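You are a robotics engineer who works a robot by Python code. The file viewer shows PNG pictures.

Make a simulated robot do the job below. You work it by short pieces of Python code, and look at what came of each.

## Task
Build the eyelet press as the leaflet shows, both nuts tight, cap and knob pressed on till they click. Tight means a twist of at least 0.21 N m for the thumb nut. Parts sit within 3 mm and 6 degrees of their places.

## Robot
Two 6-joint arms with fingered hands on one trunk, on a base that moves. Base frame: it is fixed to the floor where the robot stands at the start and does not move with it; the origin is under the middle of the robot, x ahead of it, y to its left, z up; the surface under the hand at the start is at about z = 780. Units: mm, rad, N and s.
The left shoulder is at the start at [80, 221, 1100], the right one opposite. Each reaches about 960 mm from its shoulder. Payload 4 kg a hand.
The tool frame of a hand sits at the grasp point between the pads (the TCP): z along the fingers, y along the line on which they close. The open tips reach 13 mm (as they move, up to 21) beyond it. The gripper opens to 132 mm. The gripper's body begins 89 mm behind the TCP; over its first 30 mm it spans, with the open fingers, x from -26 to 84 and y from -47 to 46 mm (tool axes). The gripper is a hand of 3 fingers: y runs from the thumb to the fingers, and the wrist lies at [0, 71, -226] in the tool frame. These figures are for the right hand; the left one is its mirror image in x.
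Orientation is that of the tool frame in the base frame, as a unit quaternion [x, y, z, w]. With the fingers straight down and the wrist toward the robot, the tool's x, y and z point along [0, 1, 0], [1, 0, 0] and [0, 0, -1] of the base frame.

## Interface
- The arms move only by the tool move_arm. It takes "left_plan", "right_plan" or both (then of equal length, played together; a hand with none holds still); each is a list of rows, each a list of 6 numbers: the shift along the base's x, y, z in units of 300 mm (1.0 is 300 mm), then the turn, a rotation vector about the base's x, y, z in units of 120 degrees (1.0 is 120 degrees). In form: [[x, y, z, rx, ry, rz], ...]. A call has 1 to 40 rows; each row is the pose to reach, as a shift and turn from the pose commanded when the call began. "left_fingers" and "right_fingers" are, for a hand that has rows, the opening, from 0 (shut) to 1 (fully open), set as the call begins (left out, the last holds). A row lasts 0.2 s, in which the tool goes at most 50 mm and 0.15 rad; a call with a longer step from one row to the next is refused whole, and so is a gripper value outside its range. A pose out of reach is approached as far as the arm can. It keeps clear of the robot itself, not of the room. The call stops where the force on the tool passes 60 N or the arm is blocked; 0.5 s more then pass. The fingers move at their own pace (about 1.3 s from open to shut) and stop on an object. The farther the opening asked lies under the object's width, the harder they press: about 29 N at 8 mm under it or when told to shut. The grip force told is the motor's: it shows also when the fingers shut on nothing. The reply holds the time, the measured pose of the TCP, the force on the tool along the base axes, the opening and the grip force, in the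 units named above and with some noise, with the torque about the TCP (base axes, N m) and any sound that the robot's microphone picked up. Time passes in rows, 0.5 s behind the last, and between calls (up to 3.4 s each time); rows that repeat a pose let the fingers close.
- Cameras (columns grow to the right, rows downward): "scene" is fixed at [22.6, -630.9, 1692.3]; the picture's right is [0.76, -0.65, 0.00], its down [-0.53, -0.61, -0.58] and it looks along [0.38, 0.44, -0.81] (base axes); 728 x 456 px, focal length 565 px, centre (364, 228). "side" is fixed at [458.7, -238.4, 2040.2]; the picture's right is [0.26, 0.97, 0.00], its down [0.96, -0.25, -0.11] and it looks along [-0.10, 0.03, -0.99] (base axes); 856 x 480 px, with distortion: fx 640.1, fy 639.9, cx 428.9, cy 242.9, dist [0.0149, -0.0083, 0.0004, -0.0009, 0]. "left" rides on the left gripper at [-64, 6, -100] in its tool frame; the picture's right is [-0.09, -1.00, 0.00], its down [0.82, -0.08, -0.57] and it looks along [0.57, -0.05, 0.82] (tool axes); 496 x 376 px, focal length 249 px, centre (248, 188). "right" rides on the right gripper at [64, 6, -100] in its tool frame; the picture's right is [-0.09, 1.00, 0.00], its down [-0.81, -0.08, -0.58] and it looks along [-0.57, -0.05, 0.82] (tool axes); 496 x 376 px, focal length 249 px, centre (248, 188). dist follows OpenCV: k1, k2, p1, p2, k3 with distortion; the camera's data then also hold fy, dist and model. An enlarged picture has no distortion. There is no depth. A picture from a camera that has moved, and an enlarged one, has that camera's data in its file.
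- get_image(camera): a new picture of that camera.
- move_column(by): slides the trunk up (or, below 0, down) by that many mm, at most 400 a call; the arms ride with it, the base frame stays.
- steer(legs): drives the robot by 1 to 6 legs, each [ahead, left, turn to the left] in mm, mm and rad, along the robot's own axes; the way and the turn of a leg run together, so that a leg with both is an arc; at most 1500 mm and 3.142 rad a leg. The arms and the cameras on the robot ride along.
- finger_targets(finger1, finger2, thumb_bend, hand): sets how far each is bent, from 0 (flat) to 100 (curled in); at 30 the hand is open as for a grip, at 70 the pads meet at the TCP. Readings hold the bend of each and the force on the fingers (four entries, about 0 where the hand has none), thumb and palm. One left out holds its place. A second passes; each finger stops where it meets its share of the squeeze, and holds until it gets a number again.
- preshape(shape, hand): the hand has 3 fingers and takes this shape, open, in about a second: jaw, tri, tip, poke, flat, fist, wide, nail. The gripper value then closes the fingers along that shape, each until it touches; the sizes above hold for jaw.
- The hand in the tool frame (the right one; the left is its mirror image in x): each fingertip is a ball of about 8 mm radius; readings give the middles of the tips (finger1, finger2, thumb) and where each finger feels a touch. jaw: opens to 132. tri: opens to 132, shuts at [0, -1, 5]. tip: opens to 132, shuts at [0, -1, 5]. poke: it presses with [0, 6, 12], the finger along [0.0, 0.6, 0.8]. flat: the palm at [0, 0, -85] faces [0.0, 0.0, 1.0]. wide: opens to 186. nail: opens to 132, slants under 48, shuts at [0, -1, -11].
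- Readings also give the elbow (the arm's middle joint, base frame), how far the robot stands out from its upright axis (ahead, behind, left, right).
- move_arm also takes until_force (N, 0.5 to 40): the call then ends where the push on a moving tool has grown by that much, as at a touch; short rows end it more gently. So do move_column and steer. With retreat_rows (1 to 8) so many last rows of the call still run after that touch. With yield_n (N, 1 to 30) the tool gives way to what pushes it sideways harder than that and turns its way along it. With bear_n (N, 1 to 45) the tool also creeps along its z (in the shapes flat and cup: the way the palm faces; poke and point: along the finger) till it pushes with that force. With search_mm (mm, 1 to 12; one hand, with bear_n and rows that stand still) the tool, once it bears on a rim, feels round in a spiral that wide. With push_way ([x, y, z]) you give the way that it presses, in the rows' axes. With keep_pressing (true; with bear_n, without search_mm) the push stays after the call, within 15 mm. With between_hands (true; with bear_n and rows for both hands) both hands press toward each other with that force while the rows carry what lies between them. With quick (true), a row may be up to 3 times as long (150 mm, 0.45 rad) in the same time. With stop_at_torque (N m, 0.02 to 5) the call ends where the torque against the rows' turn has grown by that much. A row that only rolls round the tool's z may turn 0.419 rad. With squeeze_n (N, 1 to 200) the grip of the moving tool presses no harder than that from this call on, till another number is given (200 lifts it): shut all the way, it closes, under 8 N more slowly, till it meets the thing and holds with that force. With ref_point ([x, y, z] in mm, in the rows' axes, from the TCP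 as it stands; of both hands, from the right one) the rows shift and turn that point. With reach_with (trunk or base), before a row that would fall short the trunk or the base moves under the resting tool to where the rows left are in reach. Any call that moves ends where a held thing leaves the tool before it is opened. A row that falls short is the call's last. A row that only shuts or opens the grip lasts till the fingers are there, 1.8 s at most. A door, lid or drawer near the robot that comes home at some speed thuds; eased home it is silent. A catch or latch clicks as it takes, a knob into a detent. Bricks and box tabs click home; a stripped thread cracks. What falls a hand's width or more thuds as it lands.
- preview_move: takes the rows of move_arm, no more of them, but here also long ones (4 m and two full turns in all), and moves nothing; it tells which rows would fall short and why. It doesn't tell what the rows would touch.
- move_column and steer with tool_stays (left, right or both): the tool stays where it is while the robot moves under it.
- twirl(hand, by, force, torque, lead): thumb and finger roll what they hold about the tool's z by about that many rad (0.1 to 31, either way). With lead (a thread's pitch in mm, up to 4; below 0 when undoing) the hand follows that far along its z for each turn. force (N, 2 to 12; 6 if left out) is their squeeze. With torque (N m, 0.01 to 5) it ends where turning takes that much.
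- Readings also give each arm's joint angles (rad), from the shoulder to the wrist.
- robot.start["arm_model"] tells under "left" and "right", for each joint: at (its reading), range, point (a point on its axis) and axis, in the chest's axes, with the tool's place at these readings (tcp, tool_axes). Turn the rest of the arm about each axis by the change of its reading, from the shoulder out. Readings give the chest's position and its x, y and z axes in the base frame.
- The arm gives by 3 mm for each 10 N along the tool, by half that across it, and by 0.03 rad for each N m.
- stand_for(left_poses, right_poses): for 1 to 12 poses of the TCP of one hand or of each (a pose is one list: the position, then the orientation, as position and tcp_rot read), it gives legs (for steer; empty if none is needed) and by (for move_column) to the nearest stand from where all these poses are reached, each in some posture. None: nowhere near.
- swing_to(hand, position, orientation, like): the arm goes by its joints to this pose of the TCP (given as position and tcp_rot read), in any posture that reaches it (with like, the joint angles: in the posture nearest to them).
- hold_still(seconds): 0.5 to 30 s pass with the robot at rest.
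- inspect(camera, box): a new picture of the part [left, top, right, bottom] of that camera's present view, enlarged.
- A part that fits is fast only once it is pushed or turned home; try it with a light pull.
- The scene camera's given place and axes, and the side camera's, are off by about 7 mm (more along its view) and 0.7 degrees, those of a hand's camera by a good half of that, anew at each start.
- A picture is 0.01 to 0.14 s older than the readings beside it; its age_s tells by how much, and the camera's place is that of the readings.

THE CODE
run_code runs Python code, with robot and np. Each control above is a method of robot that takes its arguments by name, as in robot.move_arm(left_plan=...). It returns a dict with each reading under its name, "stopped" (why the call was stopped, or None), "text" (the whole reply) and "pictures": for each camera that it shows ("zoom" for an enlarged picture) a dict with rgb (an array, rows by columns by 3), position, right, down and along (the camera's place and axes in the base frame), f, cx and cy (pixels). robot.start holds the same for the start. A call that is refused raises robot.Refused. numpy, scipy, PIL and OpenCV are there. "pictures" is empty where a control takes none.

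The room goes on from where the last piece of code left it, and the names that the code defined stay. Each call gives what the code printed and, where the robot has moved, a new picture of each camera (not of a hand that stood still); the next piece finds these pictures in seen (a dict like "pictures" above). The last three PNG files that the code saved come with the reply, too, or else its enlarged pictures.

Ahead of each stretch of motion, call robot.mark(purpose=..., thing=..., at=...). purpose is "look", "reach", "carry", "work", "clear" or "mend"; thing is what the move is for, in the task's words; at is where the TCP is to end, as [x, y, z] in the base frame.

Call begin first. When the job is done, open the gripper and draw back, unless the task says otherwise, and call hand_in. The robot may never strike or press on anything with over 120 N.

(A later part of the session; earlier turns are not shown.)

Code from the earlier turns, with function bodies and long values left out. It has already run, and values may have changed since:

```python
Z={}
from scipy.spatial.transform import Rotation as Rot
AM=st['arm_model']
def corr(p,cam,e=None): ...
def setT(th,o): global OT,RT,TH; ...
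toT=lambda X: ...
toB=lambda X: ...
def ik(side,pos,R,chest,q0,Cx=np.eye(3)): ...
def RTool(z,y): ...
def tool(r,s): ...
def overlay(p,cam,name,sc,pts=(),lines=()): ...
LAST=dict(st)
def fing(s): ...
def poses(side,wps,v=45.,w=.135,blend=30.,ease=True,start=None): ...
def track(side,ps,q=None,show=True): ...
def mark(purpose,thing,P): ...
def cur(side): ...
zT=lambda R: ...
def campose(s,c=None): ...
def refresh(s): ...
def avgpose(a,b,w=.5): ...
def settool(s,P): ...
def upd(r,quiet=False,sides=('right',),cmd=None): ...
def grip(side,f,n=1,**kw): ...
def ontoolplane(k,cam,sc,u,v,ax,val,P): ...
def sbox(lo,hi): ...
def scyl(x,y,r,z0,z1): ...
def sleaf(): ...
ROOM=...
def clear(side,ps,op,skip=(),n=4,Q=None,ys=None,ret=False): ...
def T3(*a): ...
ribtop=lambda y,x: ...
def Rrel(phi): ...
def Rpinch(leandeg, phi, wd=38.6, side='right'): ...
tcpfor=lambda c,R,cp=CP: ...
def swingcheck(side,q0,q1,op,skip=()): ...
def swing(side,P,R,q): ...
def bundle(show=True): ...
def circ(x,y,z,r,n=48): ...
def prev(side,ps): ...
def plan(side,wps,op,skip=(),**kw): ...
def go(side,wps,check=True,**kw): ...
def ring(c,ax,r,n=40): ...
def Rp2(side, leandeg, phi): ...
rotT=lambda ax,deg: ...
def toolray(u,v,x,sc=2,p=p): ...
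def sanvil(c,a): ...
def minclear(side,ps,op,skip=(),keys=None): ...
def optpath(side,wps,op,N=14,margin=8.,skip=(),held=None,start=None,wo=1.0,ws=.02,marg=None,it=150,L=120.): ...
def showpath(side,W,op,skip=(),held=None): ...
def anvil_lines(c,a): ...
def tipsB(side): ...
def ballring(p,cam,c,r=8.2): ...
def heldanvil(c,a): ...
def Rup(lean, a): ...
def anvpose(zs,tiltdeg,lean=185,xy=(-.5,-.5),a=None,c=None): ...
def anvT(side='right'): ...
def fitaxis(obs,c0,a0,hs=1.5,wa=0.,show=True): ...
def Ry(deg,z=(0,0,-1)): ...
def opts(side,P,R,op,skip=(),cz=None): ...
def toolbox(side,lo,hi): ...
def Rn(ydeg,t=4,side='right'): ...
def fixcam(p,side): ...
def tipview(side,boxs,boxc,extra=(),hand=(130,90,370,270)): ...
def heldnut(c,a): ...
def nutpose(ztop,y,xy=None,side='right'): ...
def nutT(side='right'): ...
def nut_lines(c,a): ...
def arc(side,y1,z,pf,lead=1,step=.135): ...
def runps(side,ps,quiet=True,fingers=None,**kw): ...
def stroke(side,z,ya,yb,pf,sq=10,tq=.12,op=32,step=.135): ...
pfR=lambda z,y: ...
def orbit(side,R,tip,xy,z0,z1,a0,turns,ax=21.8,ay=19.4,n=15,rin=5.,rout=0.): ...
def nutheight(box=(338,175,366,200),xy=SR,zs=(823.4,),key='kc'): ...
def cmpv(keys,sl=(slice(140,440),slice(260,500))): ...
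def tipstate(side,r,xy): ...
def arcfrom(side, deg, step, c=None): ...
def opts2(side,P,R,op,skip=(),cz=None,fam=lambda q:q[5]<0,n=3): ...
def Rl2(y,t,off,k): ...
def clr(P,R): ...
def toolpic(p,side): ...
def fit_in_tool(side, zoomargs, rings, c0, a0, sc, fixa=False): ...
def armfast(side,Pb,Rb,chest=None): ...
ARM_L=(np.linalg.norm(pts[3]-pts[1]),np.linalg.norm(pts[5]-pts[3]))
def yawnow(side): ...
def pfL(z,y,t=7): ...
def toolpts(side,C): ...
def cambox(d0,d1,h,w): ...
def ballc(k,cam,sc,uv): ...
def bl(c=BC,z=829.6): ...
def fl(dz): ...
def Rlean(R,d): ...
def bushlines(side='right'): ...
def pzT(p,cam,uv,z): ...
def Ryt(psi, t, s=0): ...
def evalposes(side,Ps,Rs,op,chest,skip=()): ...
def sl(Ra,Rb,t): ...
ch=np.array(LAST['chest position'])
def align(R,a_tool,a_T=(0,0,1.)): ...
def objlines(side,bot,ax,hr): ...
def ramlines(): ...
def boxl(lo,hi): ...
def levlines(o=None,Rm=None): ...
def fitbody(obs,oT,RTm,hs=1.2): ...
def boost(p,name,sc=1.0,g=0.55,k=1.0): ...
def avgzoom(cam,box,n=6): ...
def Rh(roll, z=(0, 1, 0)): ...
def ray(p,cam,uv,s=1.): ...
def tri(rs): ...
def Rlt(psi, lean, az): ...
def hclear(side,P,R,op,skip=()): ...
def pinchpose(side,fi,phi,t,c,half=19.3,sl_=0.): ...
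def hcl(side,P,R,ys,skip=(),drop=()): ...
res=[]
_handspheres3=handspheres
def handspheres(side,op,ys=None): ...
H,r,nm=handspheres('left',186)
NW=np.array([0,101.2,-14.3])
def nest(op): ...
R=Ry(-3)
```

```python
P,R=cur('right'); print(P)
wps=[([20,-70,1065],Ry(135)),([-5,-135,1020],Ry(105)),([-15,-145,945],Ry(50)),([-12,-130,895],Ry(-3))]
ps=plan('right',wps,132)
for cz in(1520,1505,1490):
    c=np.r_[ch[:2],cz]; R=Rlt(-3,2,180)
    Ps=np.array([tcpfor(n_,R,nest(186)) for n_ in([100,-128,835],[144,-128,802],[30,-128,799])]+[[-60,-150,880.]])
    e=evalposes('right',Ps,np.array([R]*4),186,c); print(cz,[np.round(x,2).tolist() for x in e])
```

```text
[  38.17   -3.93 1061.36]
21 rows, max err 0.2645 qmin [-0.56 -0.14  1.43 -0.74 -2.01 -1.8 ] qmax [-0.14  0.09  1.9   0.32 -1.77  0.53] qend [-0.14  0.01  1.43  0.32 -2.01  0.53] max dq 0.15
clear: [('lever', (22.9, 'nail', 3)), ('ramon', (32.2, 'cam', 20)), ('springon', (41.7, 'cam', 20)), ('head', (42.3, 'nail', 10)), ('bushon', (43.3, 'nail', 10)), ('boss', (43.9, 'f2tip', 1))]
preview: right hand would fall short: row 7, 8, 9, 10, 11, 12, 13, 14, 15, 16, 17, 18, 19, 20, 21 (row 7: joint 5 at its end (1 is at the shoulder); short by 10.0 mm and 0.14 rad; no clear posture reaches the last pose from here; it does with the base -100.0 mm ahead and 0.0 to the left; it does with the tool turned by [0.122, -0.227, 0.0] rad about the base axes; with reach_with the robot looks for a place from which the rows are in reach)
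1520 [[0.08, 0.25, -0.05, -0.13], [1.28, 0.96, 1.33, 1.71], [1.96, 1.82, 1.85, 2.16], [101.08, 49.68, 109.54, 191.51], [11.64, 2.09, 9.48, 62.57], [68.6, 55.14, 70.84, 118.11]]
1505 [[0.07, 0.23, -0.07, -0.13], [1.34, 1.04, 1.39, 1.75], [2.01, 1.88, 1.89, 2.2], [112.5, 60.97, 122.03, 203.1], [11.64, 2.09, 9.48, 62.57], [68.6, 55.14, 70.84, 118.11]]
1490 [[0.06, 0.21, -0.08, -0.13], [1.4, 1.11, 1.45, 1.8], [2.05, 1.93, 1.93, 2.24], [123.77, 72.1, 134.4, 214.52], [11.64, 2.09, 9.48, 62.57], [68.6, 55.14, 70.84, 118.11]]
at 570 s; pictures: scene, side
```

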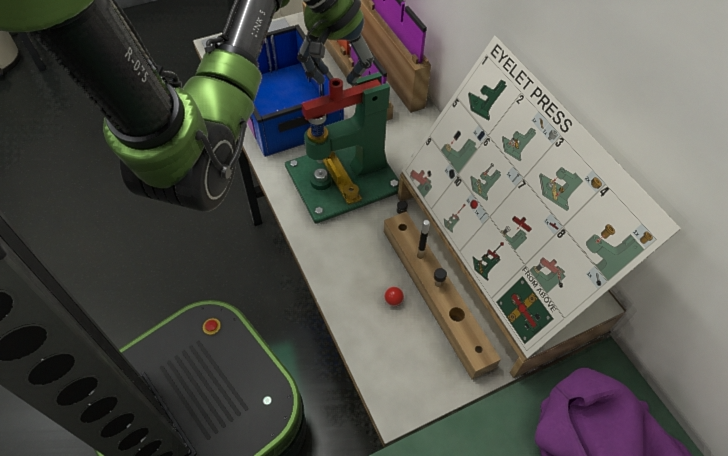

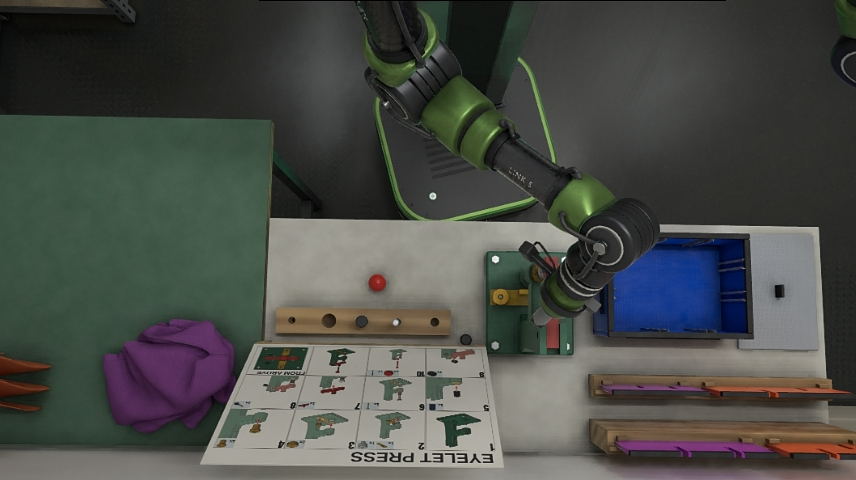

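```python
q0=np.array([-.14,0,0,1.4,.3,-1.9,.5])
for cz in(1545,1530):
    c=np.r_[ch[:2],cz]
    for n_,ln in(([100,-128,835],2),([100,-128,850],10),([144,-128,802],2),([30,-128,799],2),([30,-128,830],4)):
        R=Rlt(-3,ln,180); P=tcpfor(n_,R,nest(186)); q,e=ik('right',toB(P),R,c,q0); print(cz,n_,P,q.round(2),round(e,4),np.round(evalposes('right',P[None],R[None],186,c),2).ravel())
wps=[([20,-70,1065],Rlt(135,8,215)),([5,-135,1020],Rlt(105,20,200)),([5,-145,945],Rlt(50,24,190)),([10,-128,875],Rlt(-3,10,180))]
ps=plan('right',wps,132)
```

```text
1545 [100, -128, 835] [  -0.39 -122.71  816.82] [-0.15  0.11  0.    1.17  0.3  -1.88  0.48] 0.0 [ 0.11  1.17  1.88 81.7  11.64 68.6 ]
1545 [100, -128, 850] [   3.12 -122.71  818.03] [-0.18  0.03  0.    1.3   0.26 -1.79  0.5 ] 0.0 [  0.03   1.3    1.79 103.8   12.23  72.84]
1545 [144, -128, 802] [  43.61 -122.71  783.82] [-0.11  0.3   0.    0.8   0.26 -1.72  0.39] 0.0 [ 0.31  0.8   1.72 30.55  2.09 55.14]
1545 [30, -128, 799] [ -70.39 -122.71  780.82] [-0.24 -0.02  0.    1.21  0.34 -1.77  0.53] 0.0 [-0.02  1.21  1.77 88.48  9.48 70.84]
1545 [30, -128, 830] [ -69.69 -122.71  808.33] [-0.25 -0.08  0.    1.37  0.34 -1.83  0.56] 0.0 [ -0.08   1.37   1.83 116.83  27.96  77.83]
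1530 [100, -128, 835] [  -0.39 -122.71  816.82] [-0.15  0.09  0.    1.24  0.3  -1.93  0.49] 0.0 [ 0.09  1.24  1.93 93.37 11.64 68.6 ]
1530 [100, -128, 850] [   3.12 -122.71  818.03] [-0.18  0.01  0.    1.36  0.26 -1.83  0.51] 0.0 [  0.01   1.36   1.83 115.71  12.23  72.84]
1530 [144, -128, 802] [  43.61 -122.71  783.82] [-0.11  0.27  0.    0.9   0.27 -1.78  0.4 ] 0.0 [ 0.27  0.9   1.78 42.07  2.09 55.14]
1530 [30, -128, 799] [ -70.39 -122.71  780.82] [-0.24 -0.04  0.    1.29  0.34 -1.82  0.54] 0.0 [ -0.04   1.28   1.82 101.15   9.48  70.84]
1530 [30, -128, 830] [ -69.69 -122.71  808.33] [-0.25 -0.09  0.    1.43  0.34 -1.87  0.58] 0.0 [ -0.09   1.43   1.87 129.36  27.96  77.83]
22 rows, max err 0.0 qmin [-0.57 -0.23  1.39 -0.76 -1.95 -1.77] qmax [-0.16  0.07  2.01  0.25 -1.74  0.5 ] qend [-0.16  0.02  1.39  0.25 -1.87  0.5 ] max dq 0.14
clear: [('ramon', (25.8, 'cam', 21)), ('lever', (26.2, 'nail', 4)), ('springon', (31.2, 'cam', 21)), ('rail', (37.1, 'nail', 21)), ('leg', (39.3, 'nail', 21)), ('leaf', (39.6, 'nail', 21))]
preview: every row is in reach
at 570 s; pictures: scene, side
```

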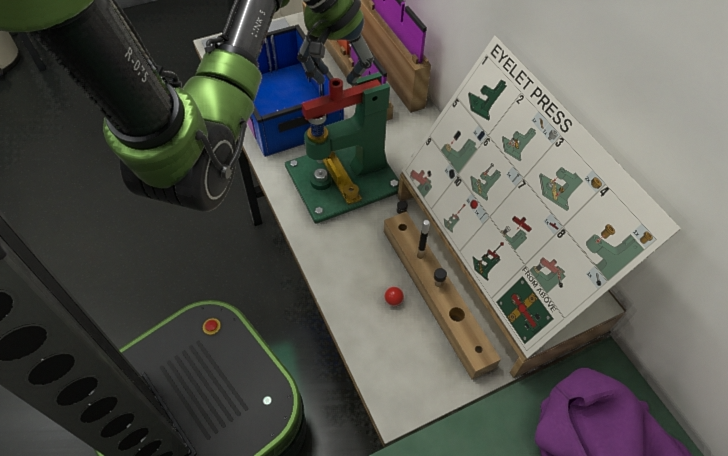

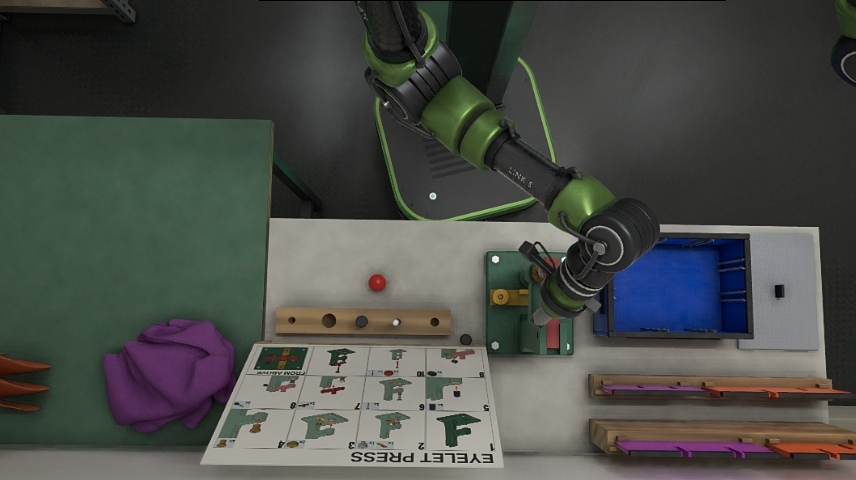

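```python
Rk=Rlt(-3,2,180)
mark('reach','cap',tcpfor([144,-128,802],Rk,nest(186)))
r=go('right',wps,fingers=1.0)
P,R=cur('right'); print(hclear('right',P,R,186)[:4],hclear('right',P-[0,0,36],R,186)[:4])
```

```text
t 574.5 stopped: None
right T [  10.31 -126.8   875.5 ] z [0.175, -0.006, -0.985] y [0.983, -0.051, 0.175] F [-0.54  0.47  0.5 ] M [ 0.    0.02 -0.02] open 131.9 grip 0.1 q [-0.17  0.01  1.41  0.25 -1.88  0.51]
  > right joints allow a turn about the tool's z of: [2.269, -3.665]
  > stops so far: 1, the hardest at 61 N
[(25.2, 'ramon', 'cam'), (30.6, 'springon', 'cam'), (31.7, 'lever', 'cam'), (32.5, 'leaf', 'nail')] [(11.6, 'rail', 'nail'), (14.3, 'leaf', 'nail'), (17.8, 'leg', 'nail'), (21.5, 'head', 'cam')]
at 575 s; pictures: scene, right, side
```

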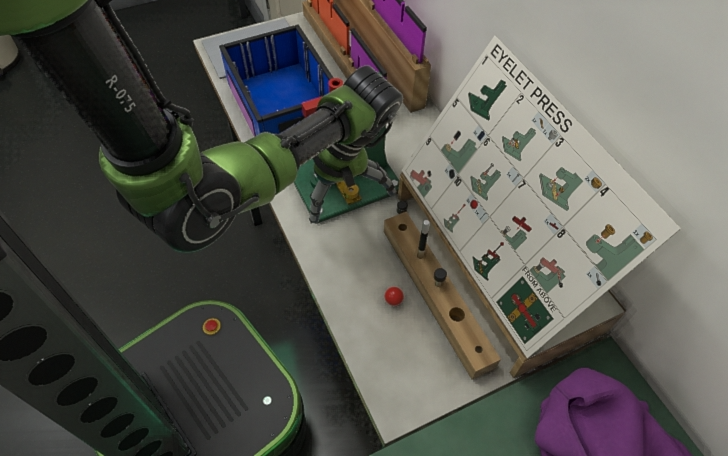

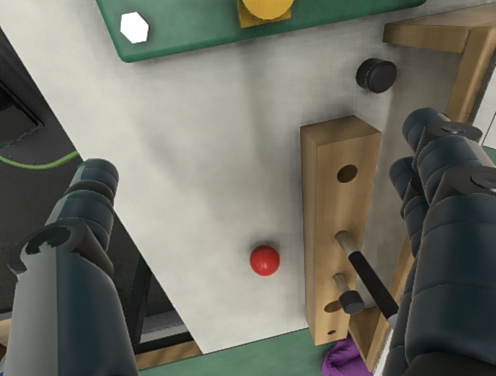

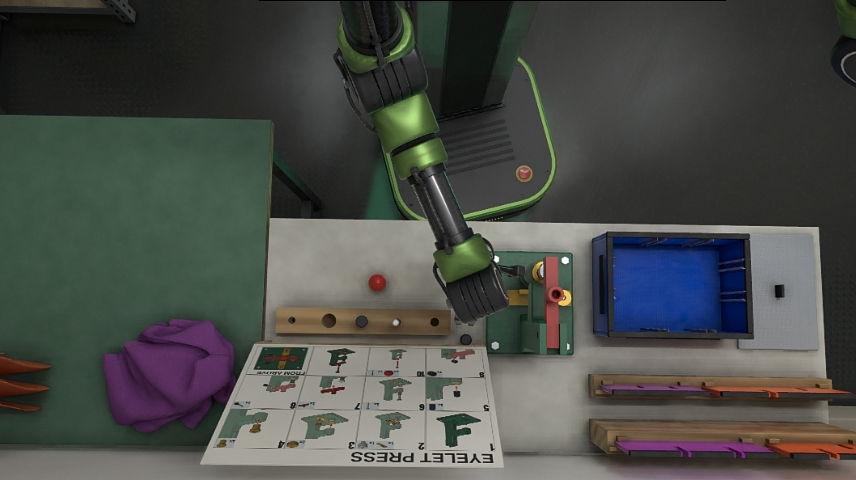

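```python
r=upd(robot.preshape(shape='wide',hand='right')); fing('right')
def sph(p,cam,side,op,names=('f1','f2','th','nail','f1tip','f2tip','thtip')):
    P,R=tool(LAST,side); H,r_,nm=handspheres(side,op); q=corr(p,cam); L=[]
    for h,rr,n_ in zip(H,r_,nm):
        if n_ in names:
            c=R@h+P; a=c-np.array(q['position']); a/=np.linalg.norm(a); L.append(ring(toT(c),RT.T@a,rr,20))
    return L
p=avgzoom('scene',(335,130,425,215)); Z['w']=p
overlay(p,'scene','/tmp/c.png',1.7,lines=sph(p,'scene','right',186,('f2','f2tip')))
boost(p,'/tmp/c2.png',1.7,g=.7)
```

```text
t 575.4 stopped: None
right T [  10.19 -126.78  875.56] z [0.175, -0.006, -0.985] y [0.983, -0.051, 0.175] F [ 0.32  0.71 -0.2 ] M [-0.   -0.02  0.  ] open 185.4 grip 0.1 q [-0.17  0.01  1.41  0.25 -1.88  0.51]
  > stops so far: 1, the hardest at 61 N
right bend [2.0, 2.0, 20.0] ff [0.0, 0.0, 0.0, 0.1, 0.0, 0.0] tips [[12.2, 101.4, -11.8], [-12.1, 101.9, -12.5], [0.1, -102.0, -13.4]]
at 575 s; pictures: scene, right, side, c.png, c2.png
```

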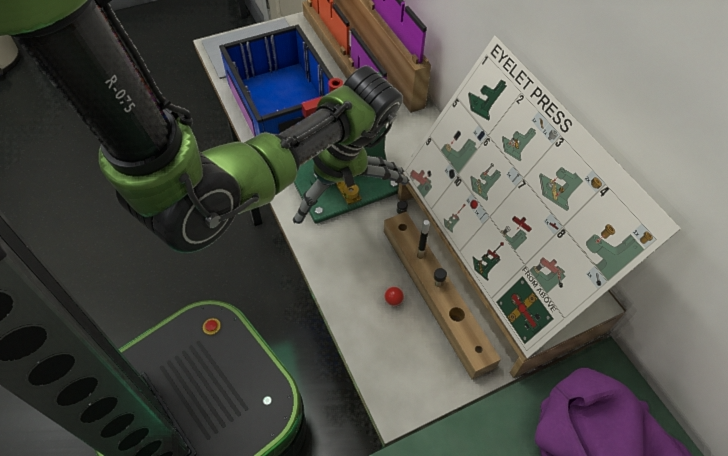

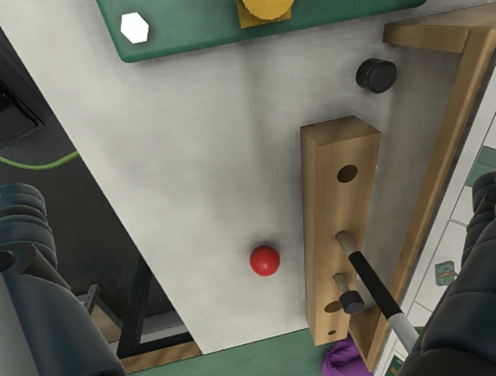

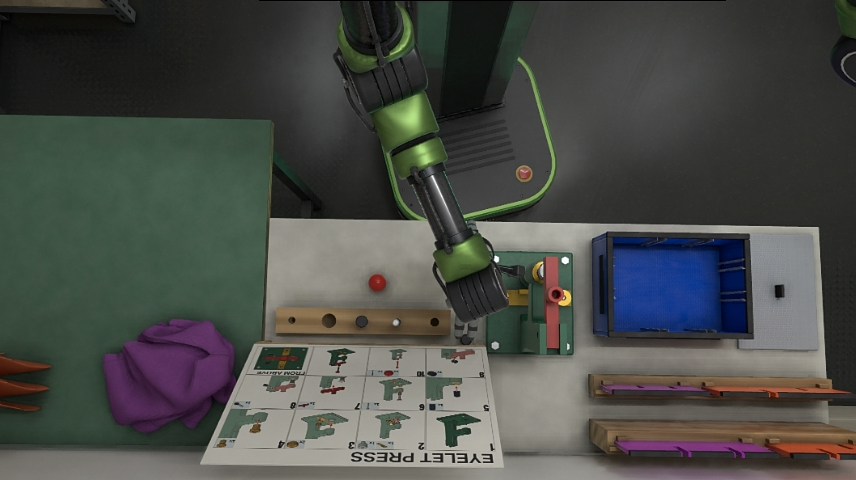

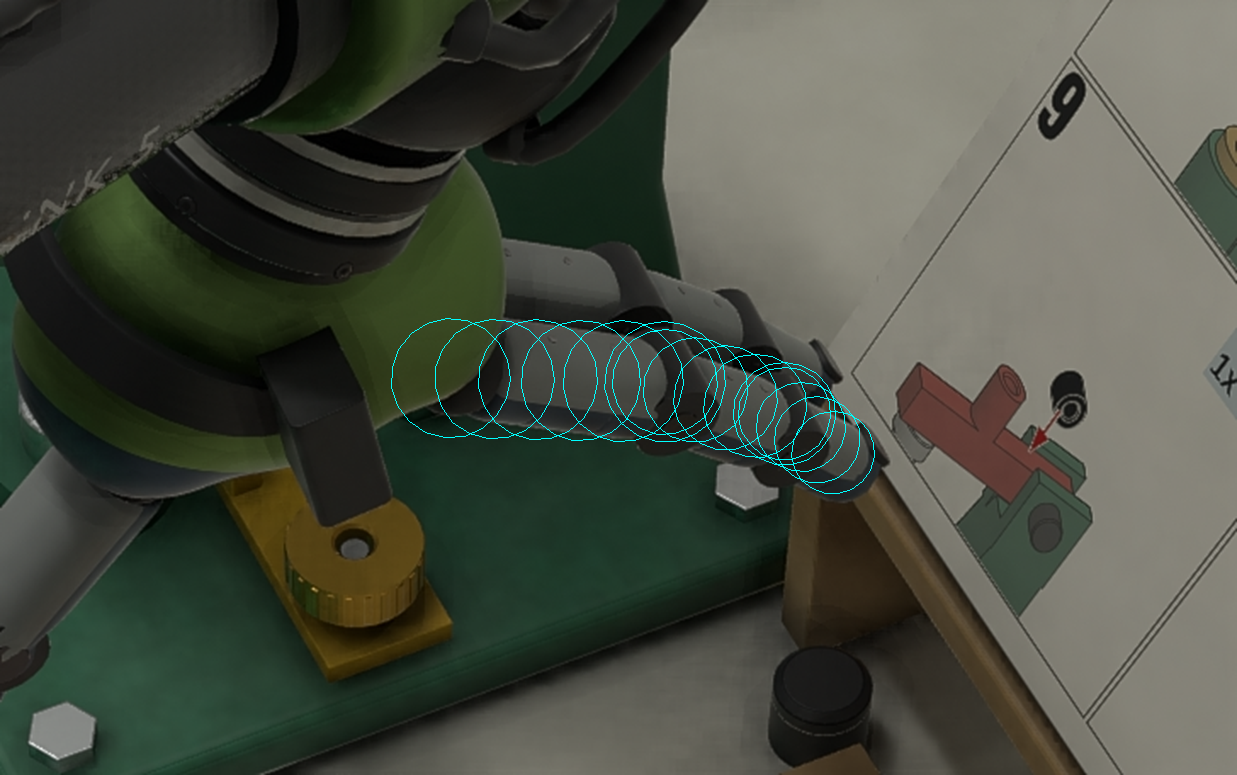

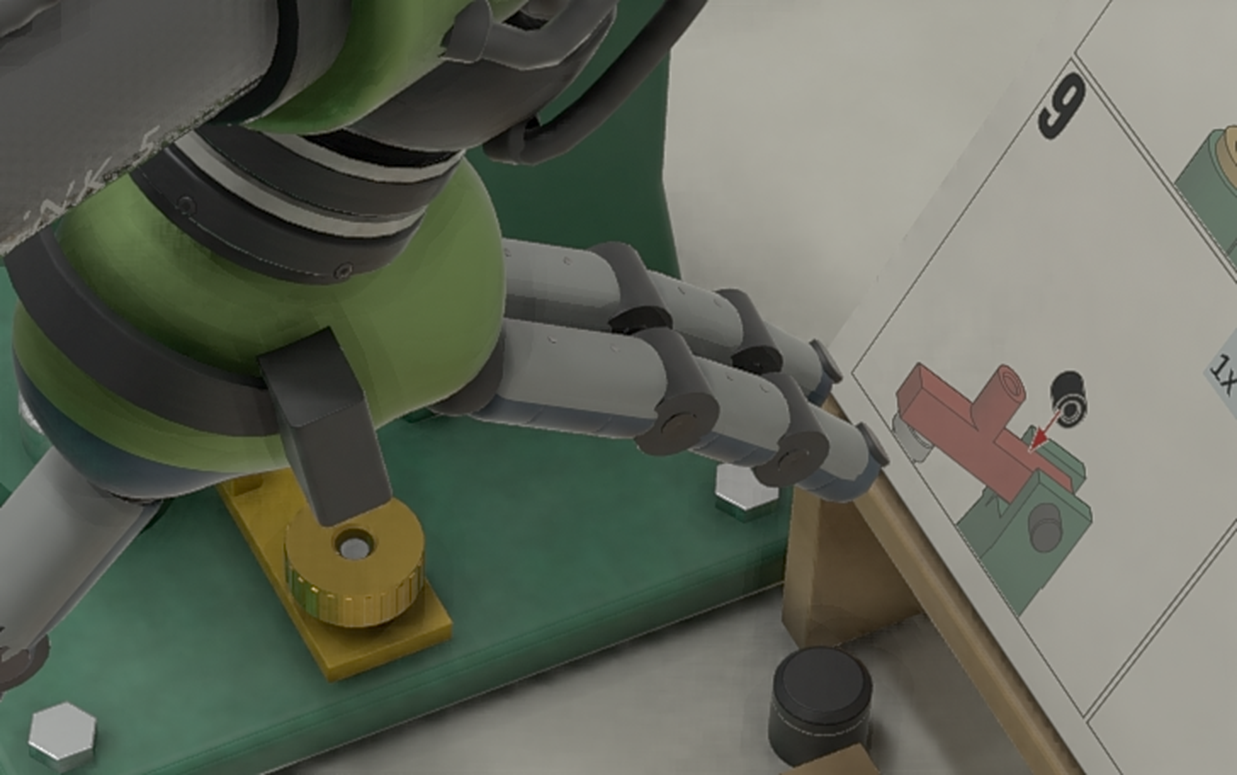

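```python
_handspheres4=handspheres
def handspheres(side,op,ys=None):
    P,r,nm=_handspheres4(side,op,ys)
    if op>132:
        for i,n_ in enumerate(nm):
            if n_[:2] in('f1','f2','th') or n_=='nail':
                s=np.clip((abs(P[i,1])-30)/71,0,1)*(op-132)/54; P[i,1]+=np.sign(P[i,1])*.5*s; P[i,2]+=(2.3 if P[i,1]>0 else 1.3)*s
    return P,r,nm
NW=nest(186); print(NW)
r=upd(robot.move_column(by=-35)); ch=np.array(LAST['chest position']); print(ch)
Rk=Rlt(-3,2.5,180)
wps=[(tcpfor([104,-129.5,842],Rlt(-3,5,180),NW),Rlt(-3,5,180)),(tcpfor([122,-129.5,816],Rk,NW),Rk)]
ps=poses('right',wps,v=14,blend=10); Q=track('right',ps); clear('right',ps,186,Q=Q,n=6)
for z in(818,812,808,804,802,800,796):
    print(z,' '.join('%4.0f'%hclear('right',tcpfor([X,-129.5,z],Rk,NW),Rk,186,('leg','table'))[0][0] for X in np.arange(118,160,2.)),hclear('right',tcpfor([143,-129.5,z],Rk,NW),Rk,186,('cap','rail','leaf'))[:3])
print('   ',' '.join('%4.0f'%v for v in np.arange(118,160,2.)))
```

```text
[  0.   101.6  -12.36]
t 576.6 stopped: None
right T [  10.23 -127.38  841.23] z [0.176, -0.006, -0.984] y [0.983, -0.052, 0.176] F [ 0.09  0.44 -0.2 ] M [-0.03  0.   -0.02] open 185.8 grip 0.1 q [-0.17  0.01  1.4   0.25 -1.87  0.51]
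  > stops so far: 1, the hardest at 61 N
[   2.9    1.3 1542. ]
5 rows, max err 0.0 qmin [-0.17  0.03  1.03  0.26 -1.87  0.44] qmax [-0.13  0.19  1.35  0.28 -1.81  0.5 ] qend [-0.13  0.19  1.03  0.28 -1.81  0.44] max dq 0.11
clear: [('rack', (5.3, 'f2tip', 3)), ('cap', (7.4, 'f1tip', 4)), ('leg', (8.0, 'f1tip', 4)), ('rail', (9.8, 'nail', 0)), ('leaf', (11.0, 'nail', 0)), ('head', (13.7, 'cam', 1))]
818    5    5    6    6    6    5    3    2    1   -1   -2   -4   -5   -6   -6   -8  -10  -12  -12  -12  -12 [(3.7, 'leg', 'f1'), (18.3, 'rack', 'f2'), (18.5, 'arm', 'cam')]
812    3    3    3    3    3    3    3    3    4    3    2    1   -1   -3   -4   -5   -6   -6   -8  -10  -12 [(3.7, 'leg', 'f1'), (14.6, 'table', 'thtip'), (15.1, 'rack', 'f2')]
808   -1   -1   -1   -1   -1   -1   -1   -1   -0    0    1    3    1    0   -1   -2   -4   -6   -7   -8   -8 [(3.7, 'leg', 'f1'), (10.6, 'table', 'thtip'), (12.6, 'rack', 'f2')]
804   -5   -5   -5   -5   -5   -5   -5   -5   -4   -3   -1    0    2    3    2   -0   -2   -3   -4   -6   -8 [(3.7, 'leg', 'f1'), (6.6, 'table', 'thtip'), (10.7, 'rack', 'f2')]
802   -7   -7   -7   -7   -7   -7   -7   -6   -6   -4   -2   -0    2    3    3    1   -0   -2   -4   -6   -7 [(3.7, 'leg', 'f1'), (4.6, 'table', 'thtip'), (9.9, 'rack', 'f2')]
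800   -9   -9   -9   -9   -9   -9   -9   -8   -6   -4   -2   -1    0    2    3    3    1   -1   -3   -5   -6 [(2.6, 'table', 'thtip'), (3.7, 'leg', 'f1'), (8.9, 'rack', 'f2')]
796  -12  -13  -13  -13  -12  -11  -10   -8   -7   -6   -5   -3   -2    0    2    4    3    1   -0   -2   -3 [(-1.4, 'table', 'thtip'), (3.7, 'leg', 'f1'), (7.0, 'rack', 'f2')]
     118  120  122  124  126  128  130  132  134  136  138  140  142  144  146  148  150  152  154  156  158
at 577 s; pictures: scene, right, left, side
```

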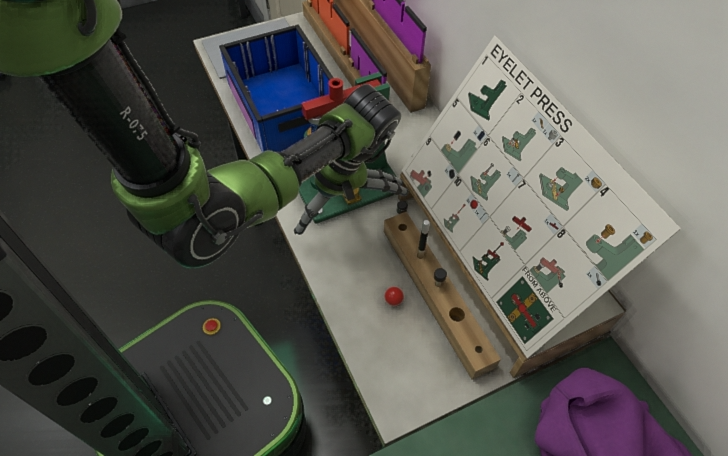

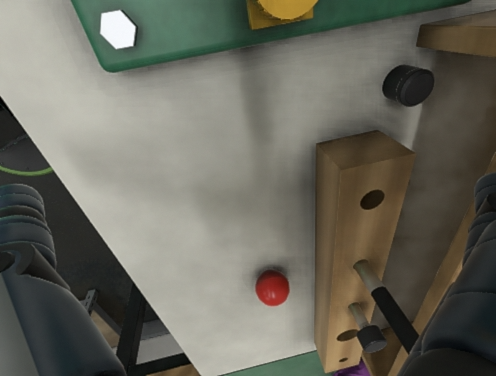

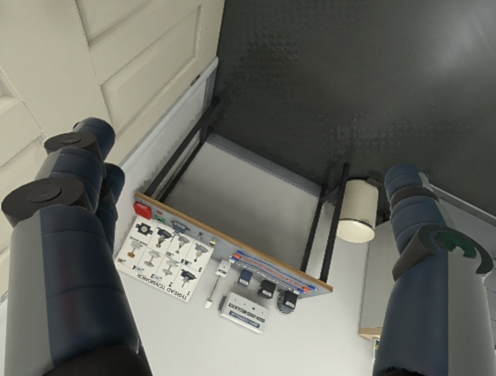

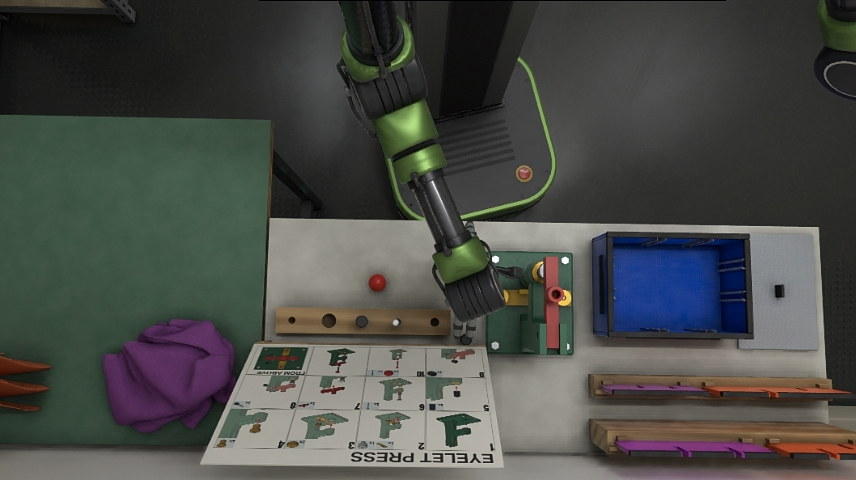

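```python
R5=Rlt(-3,5,180)
wps=[(tcpfor([106,-126.5,842],R5,NW),R5),(tcpfor([118,-127,822],Rk,NW),Rk),(tcpfor([126,-129,816],Rk,NW),Rk)]
r=go('right',wps,v=12,blend=6,hold=1); print(toT(tipsB('right')))
p=avgzoom('scene',(365,160,435,225)); Z['w']=p
overlay(p,'scene','/tmp/c.png',1.7,lines=sph(p,'scene','right',186,('f2','f2tip','f1tip')))
boost(p,'/tmp/c2.png',1.7,g=.7)
p=avgzoom('side',(440,305,500,355)); overlay(p,'side','/tmp/s.png',1.3,lines=sph(p,'side','right',186,('f2tip','f1tip')))
```

```text
t 578.3 stopped: None
right T [  25.9  -125.66  797.35] z [0.038, -0.001, -0.999] y [0.998, -0.054, 0.037] F [-0.11  0.39 -1.  ] M [-0.02  0.    0.  ] open 185.8 grip 0.0 q [-0.12  0.2   1.02  0.28 -1.82  0.43]
  > right joints allow a turn about the tool's z of: [2.443, -3.491]
  > stops so far: 1, the hardest at 61 N
[[ 127.42 -117.31  815.81]
 [ 126.4  -141.99  816.07]
 [ -78.21 -118.59  808.38]]
at 578 s; pictures: scene, right, side, c.png, c2.png, s.png
```

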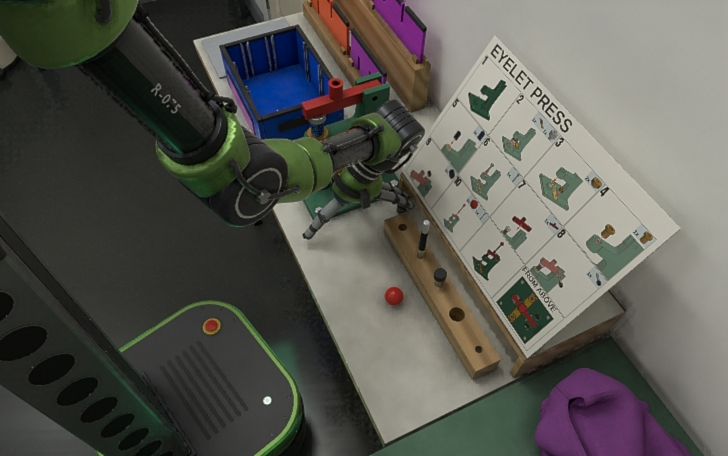

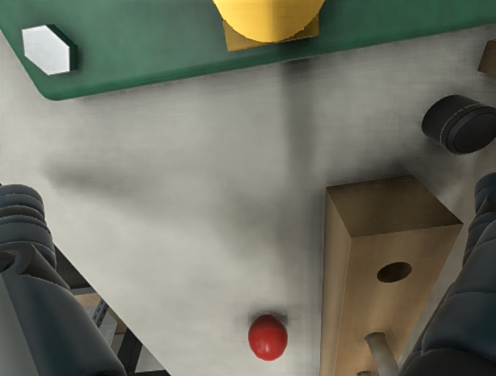

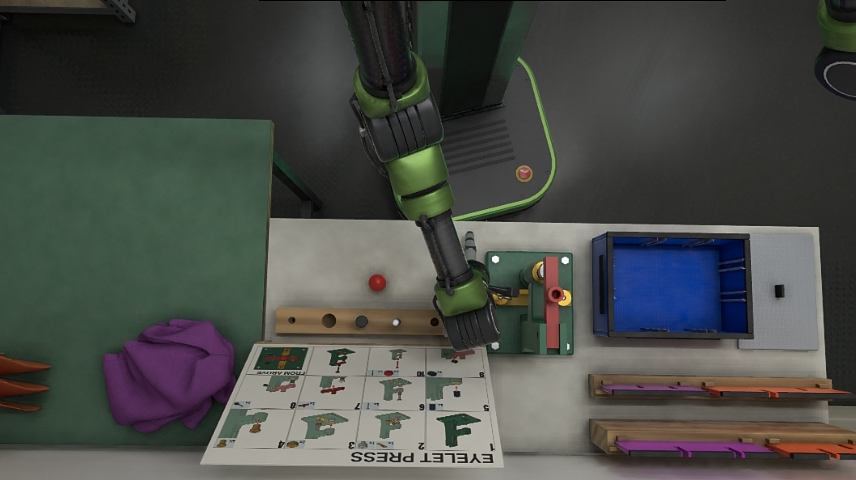

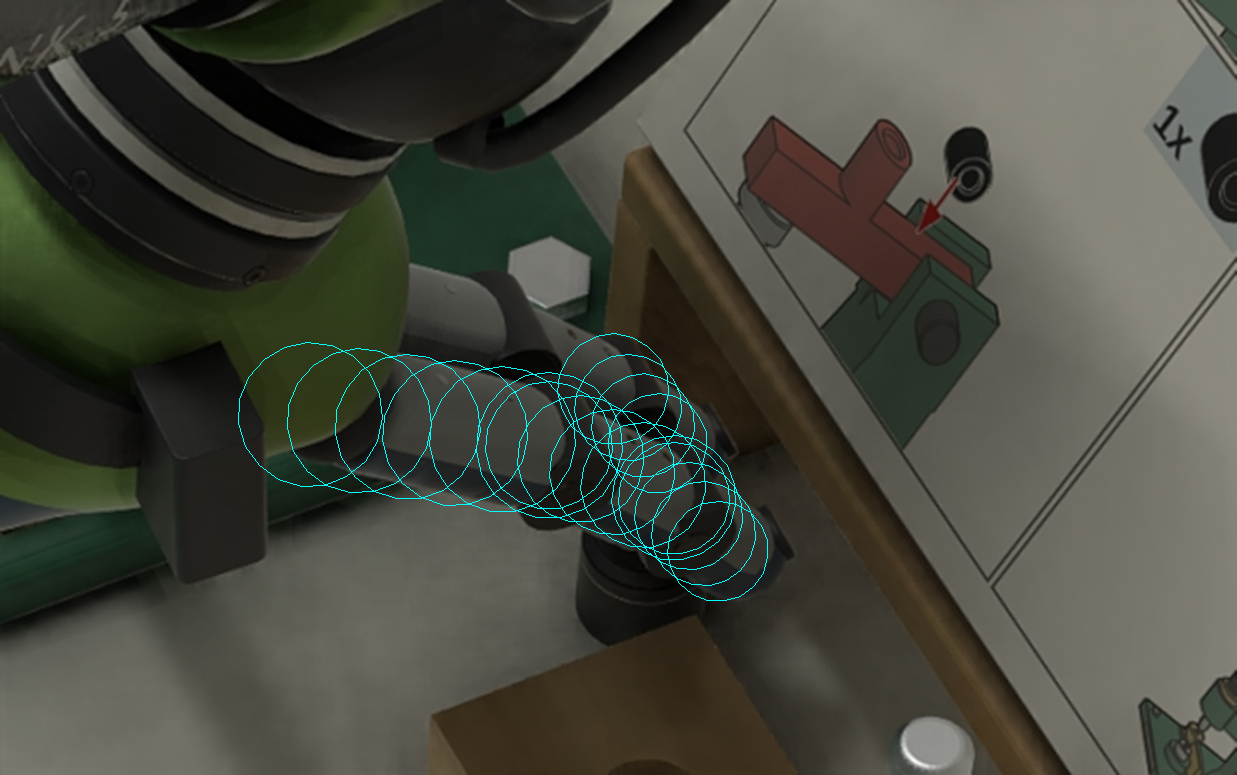

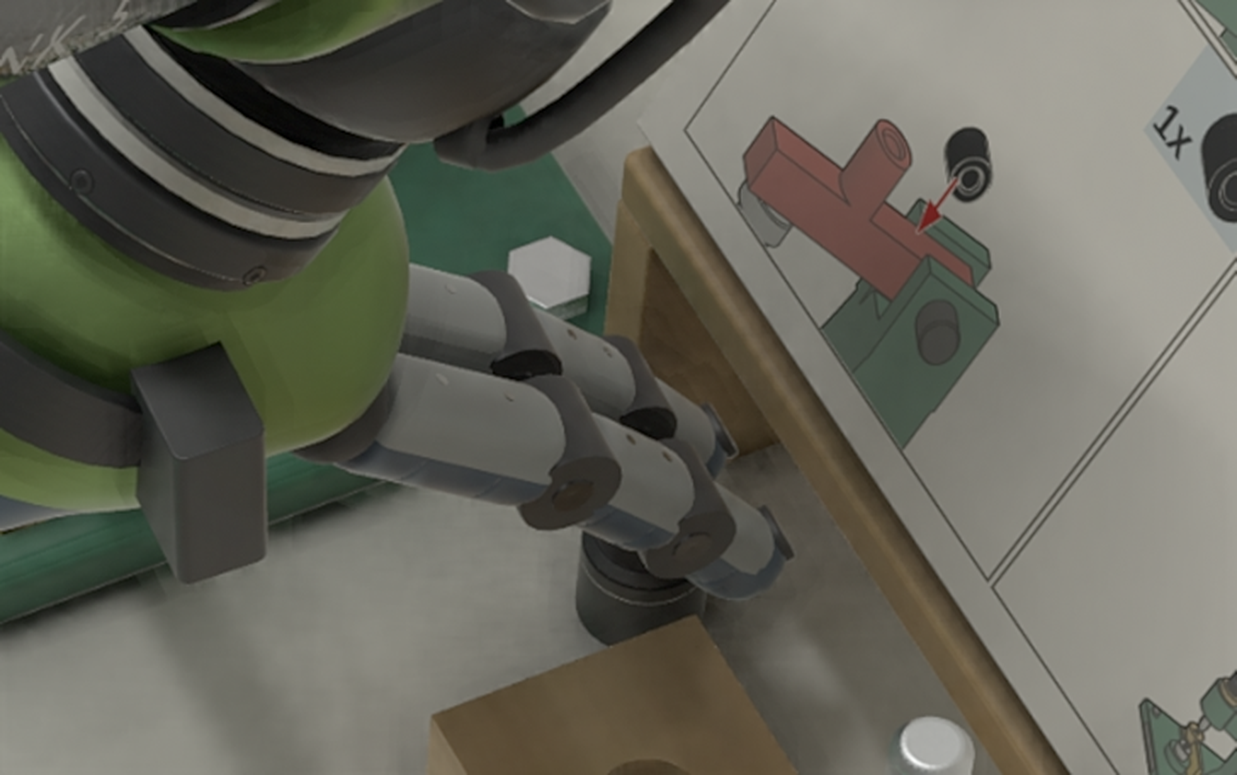

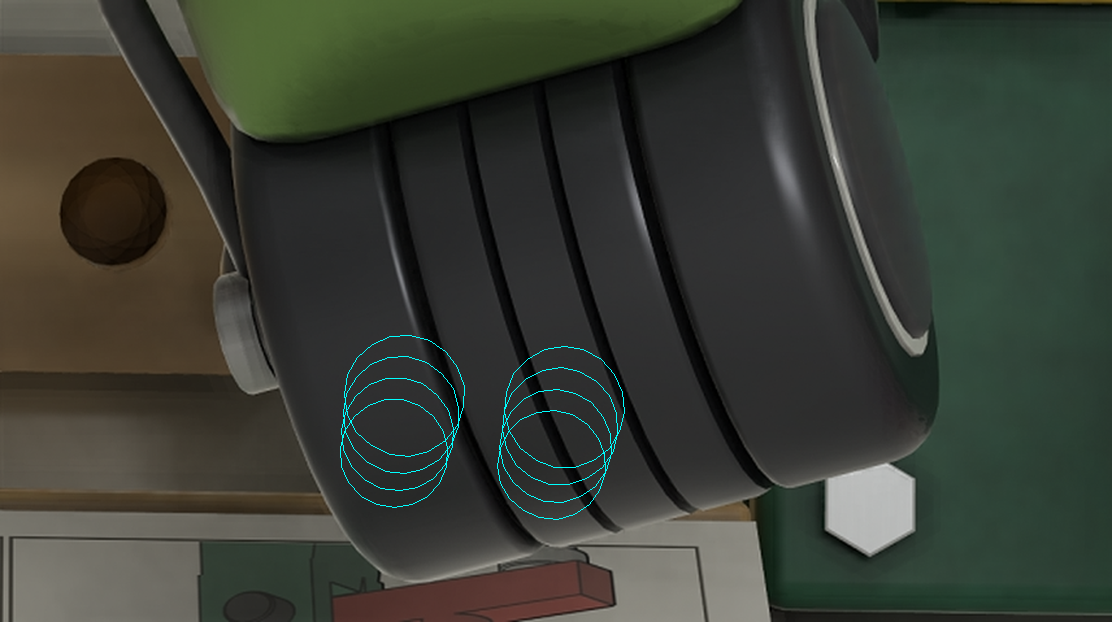

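```python
P,R=cur('right')
r=go('right',[(P+[7,-0.3,-4.2],None),(P+[13,-0.3,-9],None),(P+[16.5,-0.3,-13.5],None)],v=4.5,blend=2,until_force=3.5); print(toT(tipsB('right'))); fing('right')
p=avgzoom('scene',(365,160,435,225)); Z['w']=p
overlay(p,'scene','/tmp/c.png',1.7,lines=sph(p,'scene','right',186,('f2tip',))+[circ(123,-123.5,798.3,11),circ(123,-123.5,781,11)])
p=fixcam(avgzoom('right',(376,90,496,240)),'right'); boost(p,'/tmp/h.png',2,g=.7)
```

```text
t 580.2 stopped: None
right T [  43.53 -123.68  785.16] z [0.039, -0.0, -0.999] y [0.998, -0.054, 0.039] F [-0.73  0.01 -0.3 ] M [-0.03 -0.01  0.04] open 185.8 grip 0.1 q [-0.11  0.28  0.87  0.26 -1.75  0.4 ]
  > right joints allow a turn about the tool's z of: [2.443, -3.491]
  > stops so far: 1, the hardest at 61 N
[[ 144.5  -117.31  802.24]
 [ 143.47 -141.99  802.5 ]
 [ -61.13 -118.5   795.01]]
right bend [2.0, 2.0, 20.0] ff [0.0, 0.0, 0.0, 0.1, 0.0, 0.0] tips [[12.5, 102.1, -13.0], [-12.2, 102.4, -13.3], [0.3, -103.3, -14.1]]
at 580 s; pictures: scene, right, side, c.png, h.png
```

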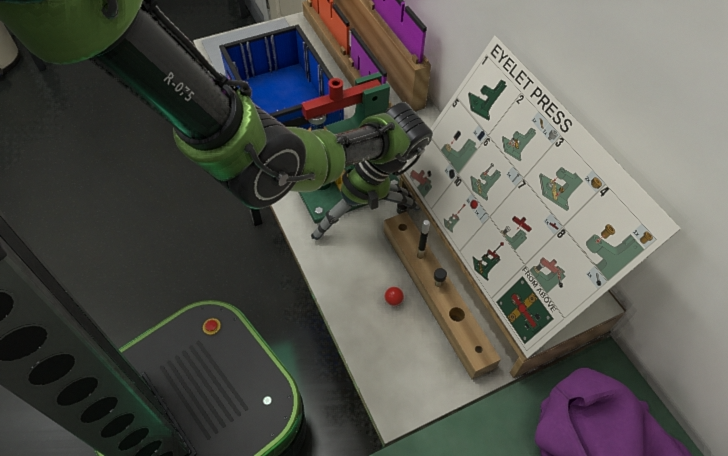

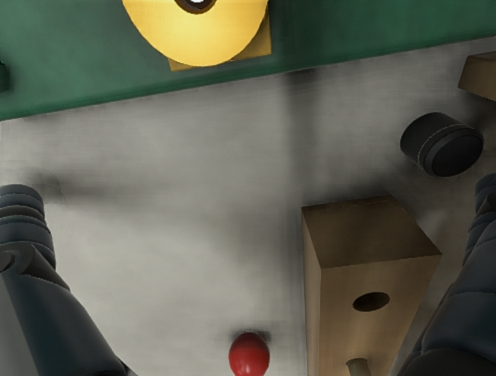

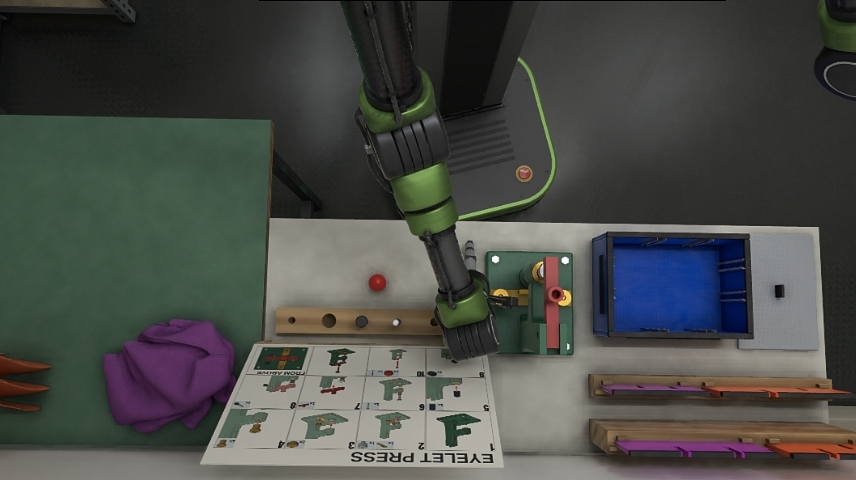

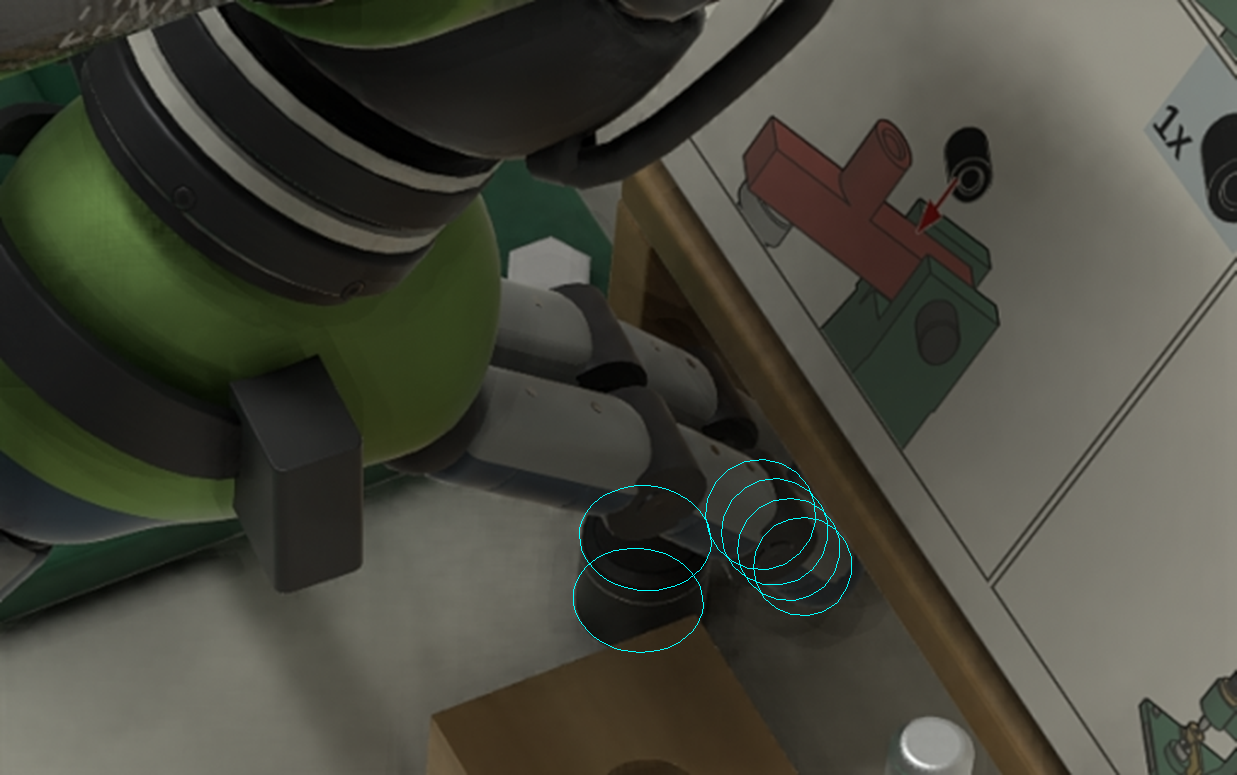

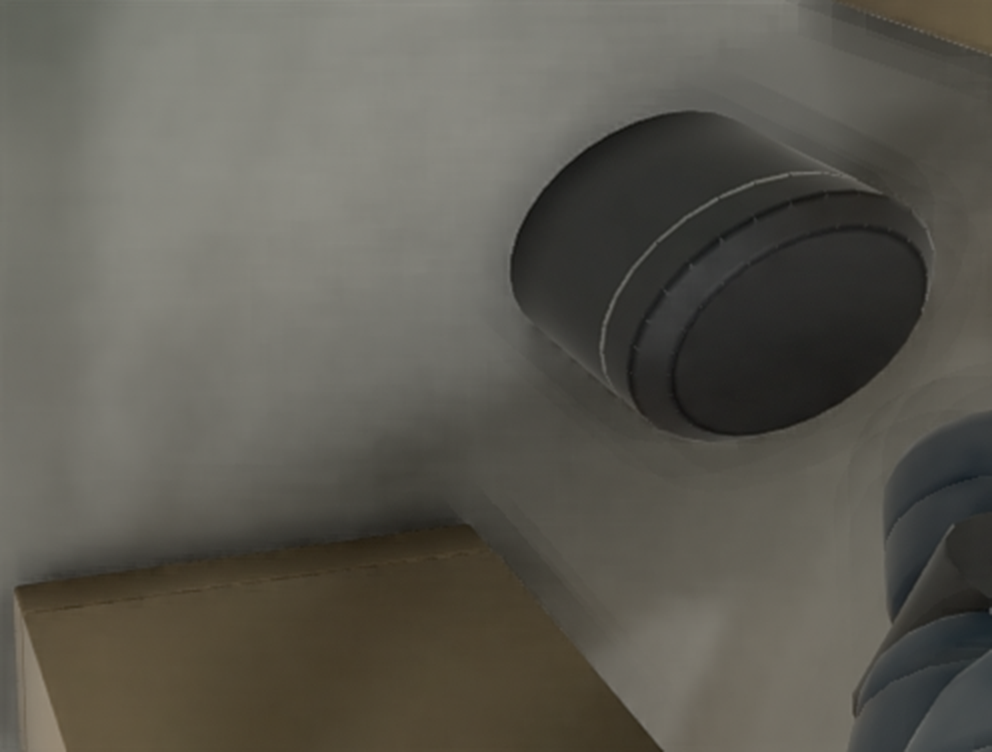

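```python
Ra=Rlt(0,1.5,180); Rb=Rlt(2,1,180)
pts=[([131,-129,801],Ra),([119,-125,800.5],Rb),([70,-124.5,800],Rb),([30,-129,800],Rb)]
wps=[(tcpfor(n_,R_,NW),R_) for n_,R_ in pts]
ps=poses('right',wps,v=7,blend=5); Q=track('right',ps); clear('right',ps,186,('cap',),Q=Q,n=6)
mark('carry','cap',wps[-1][0])
r=go('right',wps,v=7,blend=5); print(toT(tipsB('right'))); fing('right')
p=avgzoom('side',(440,260,510,320)); Z['caps']=p; boost(p,'/tmp/s.png',1.2,g=.7)
p=avgzoom('scene',(325,190,405,250)); Z['capc']=p; boost(p,'/tmp/c.png',1.5,g=.7)
```

```text
18 rows, max err 0.0 qmin [-0.23 -0.03  0.86  0.23 -1.84  0.35] qmax [-0.11  0.27  1.25  0.29 -1.75  0.45] qend [-0.23 -0.03  1.25  0.29 -1.84  0.45] max dq 0.03
clear: [('leg', (4.0, 'f1', 0)), ('rack', (5.1, 'f2', 2)), ('table', (5.4, 'thtip', 0)), ('rail', (7.4, 'f1', 0)), ('leaf', (15.4, 'f1', 0)), ('head', (16.8, 'cam', 6))]
t 584.3 stopped: None
right T [ -71.31 -131.88  786.77] z [0.018, -0.001, -1.0] y [0.999, 0.035, 0.018] F [-0.57 -0.57  0.5 ] M [ 0.02 -0.05 -0.01] open 185.8 grip 0.1 q [-0.23 -0.03  1.26  0.29 -1.84  0.45]
  > right joints allow a turn about the tool's z of: [2.269, -3.491]
  > stops so far: 1, the hardest at 61 N
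[[  30.05 -116.27  800.97]
 [  31.2  -140.94  801.3 ]
 [-174.79 -135.6   798.46]]
right bend [2.0, 2.0, 20.0] ff [0.1, 0.0, 0.0, 0.0, 0.0, 0.1] tips [[12.5, 102.1, -13.0], [-12.2, 102.4, -13.3], [0.3, -103.3, -14.1]]
at 584 s; pictures: scene, right, side, s.png, c.png
```

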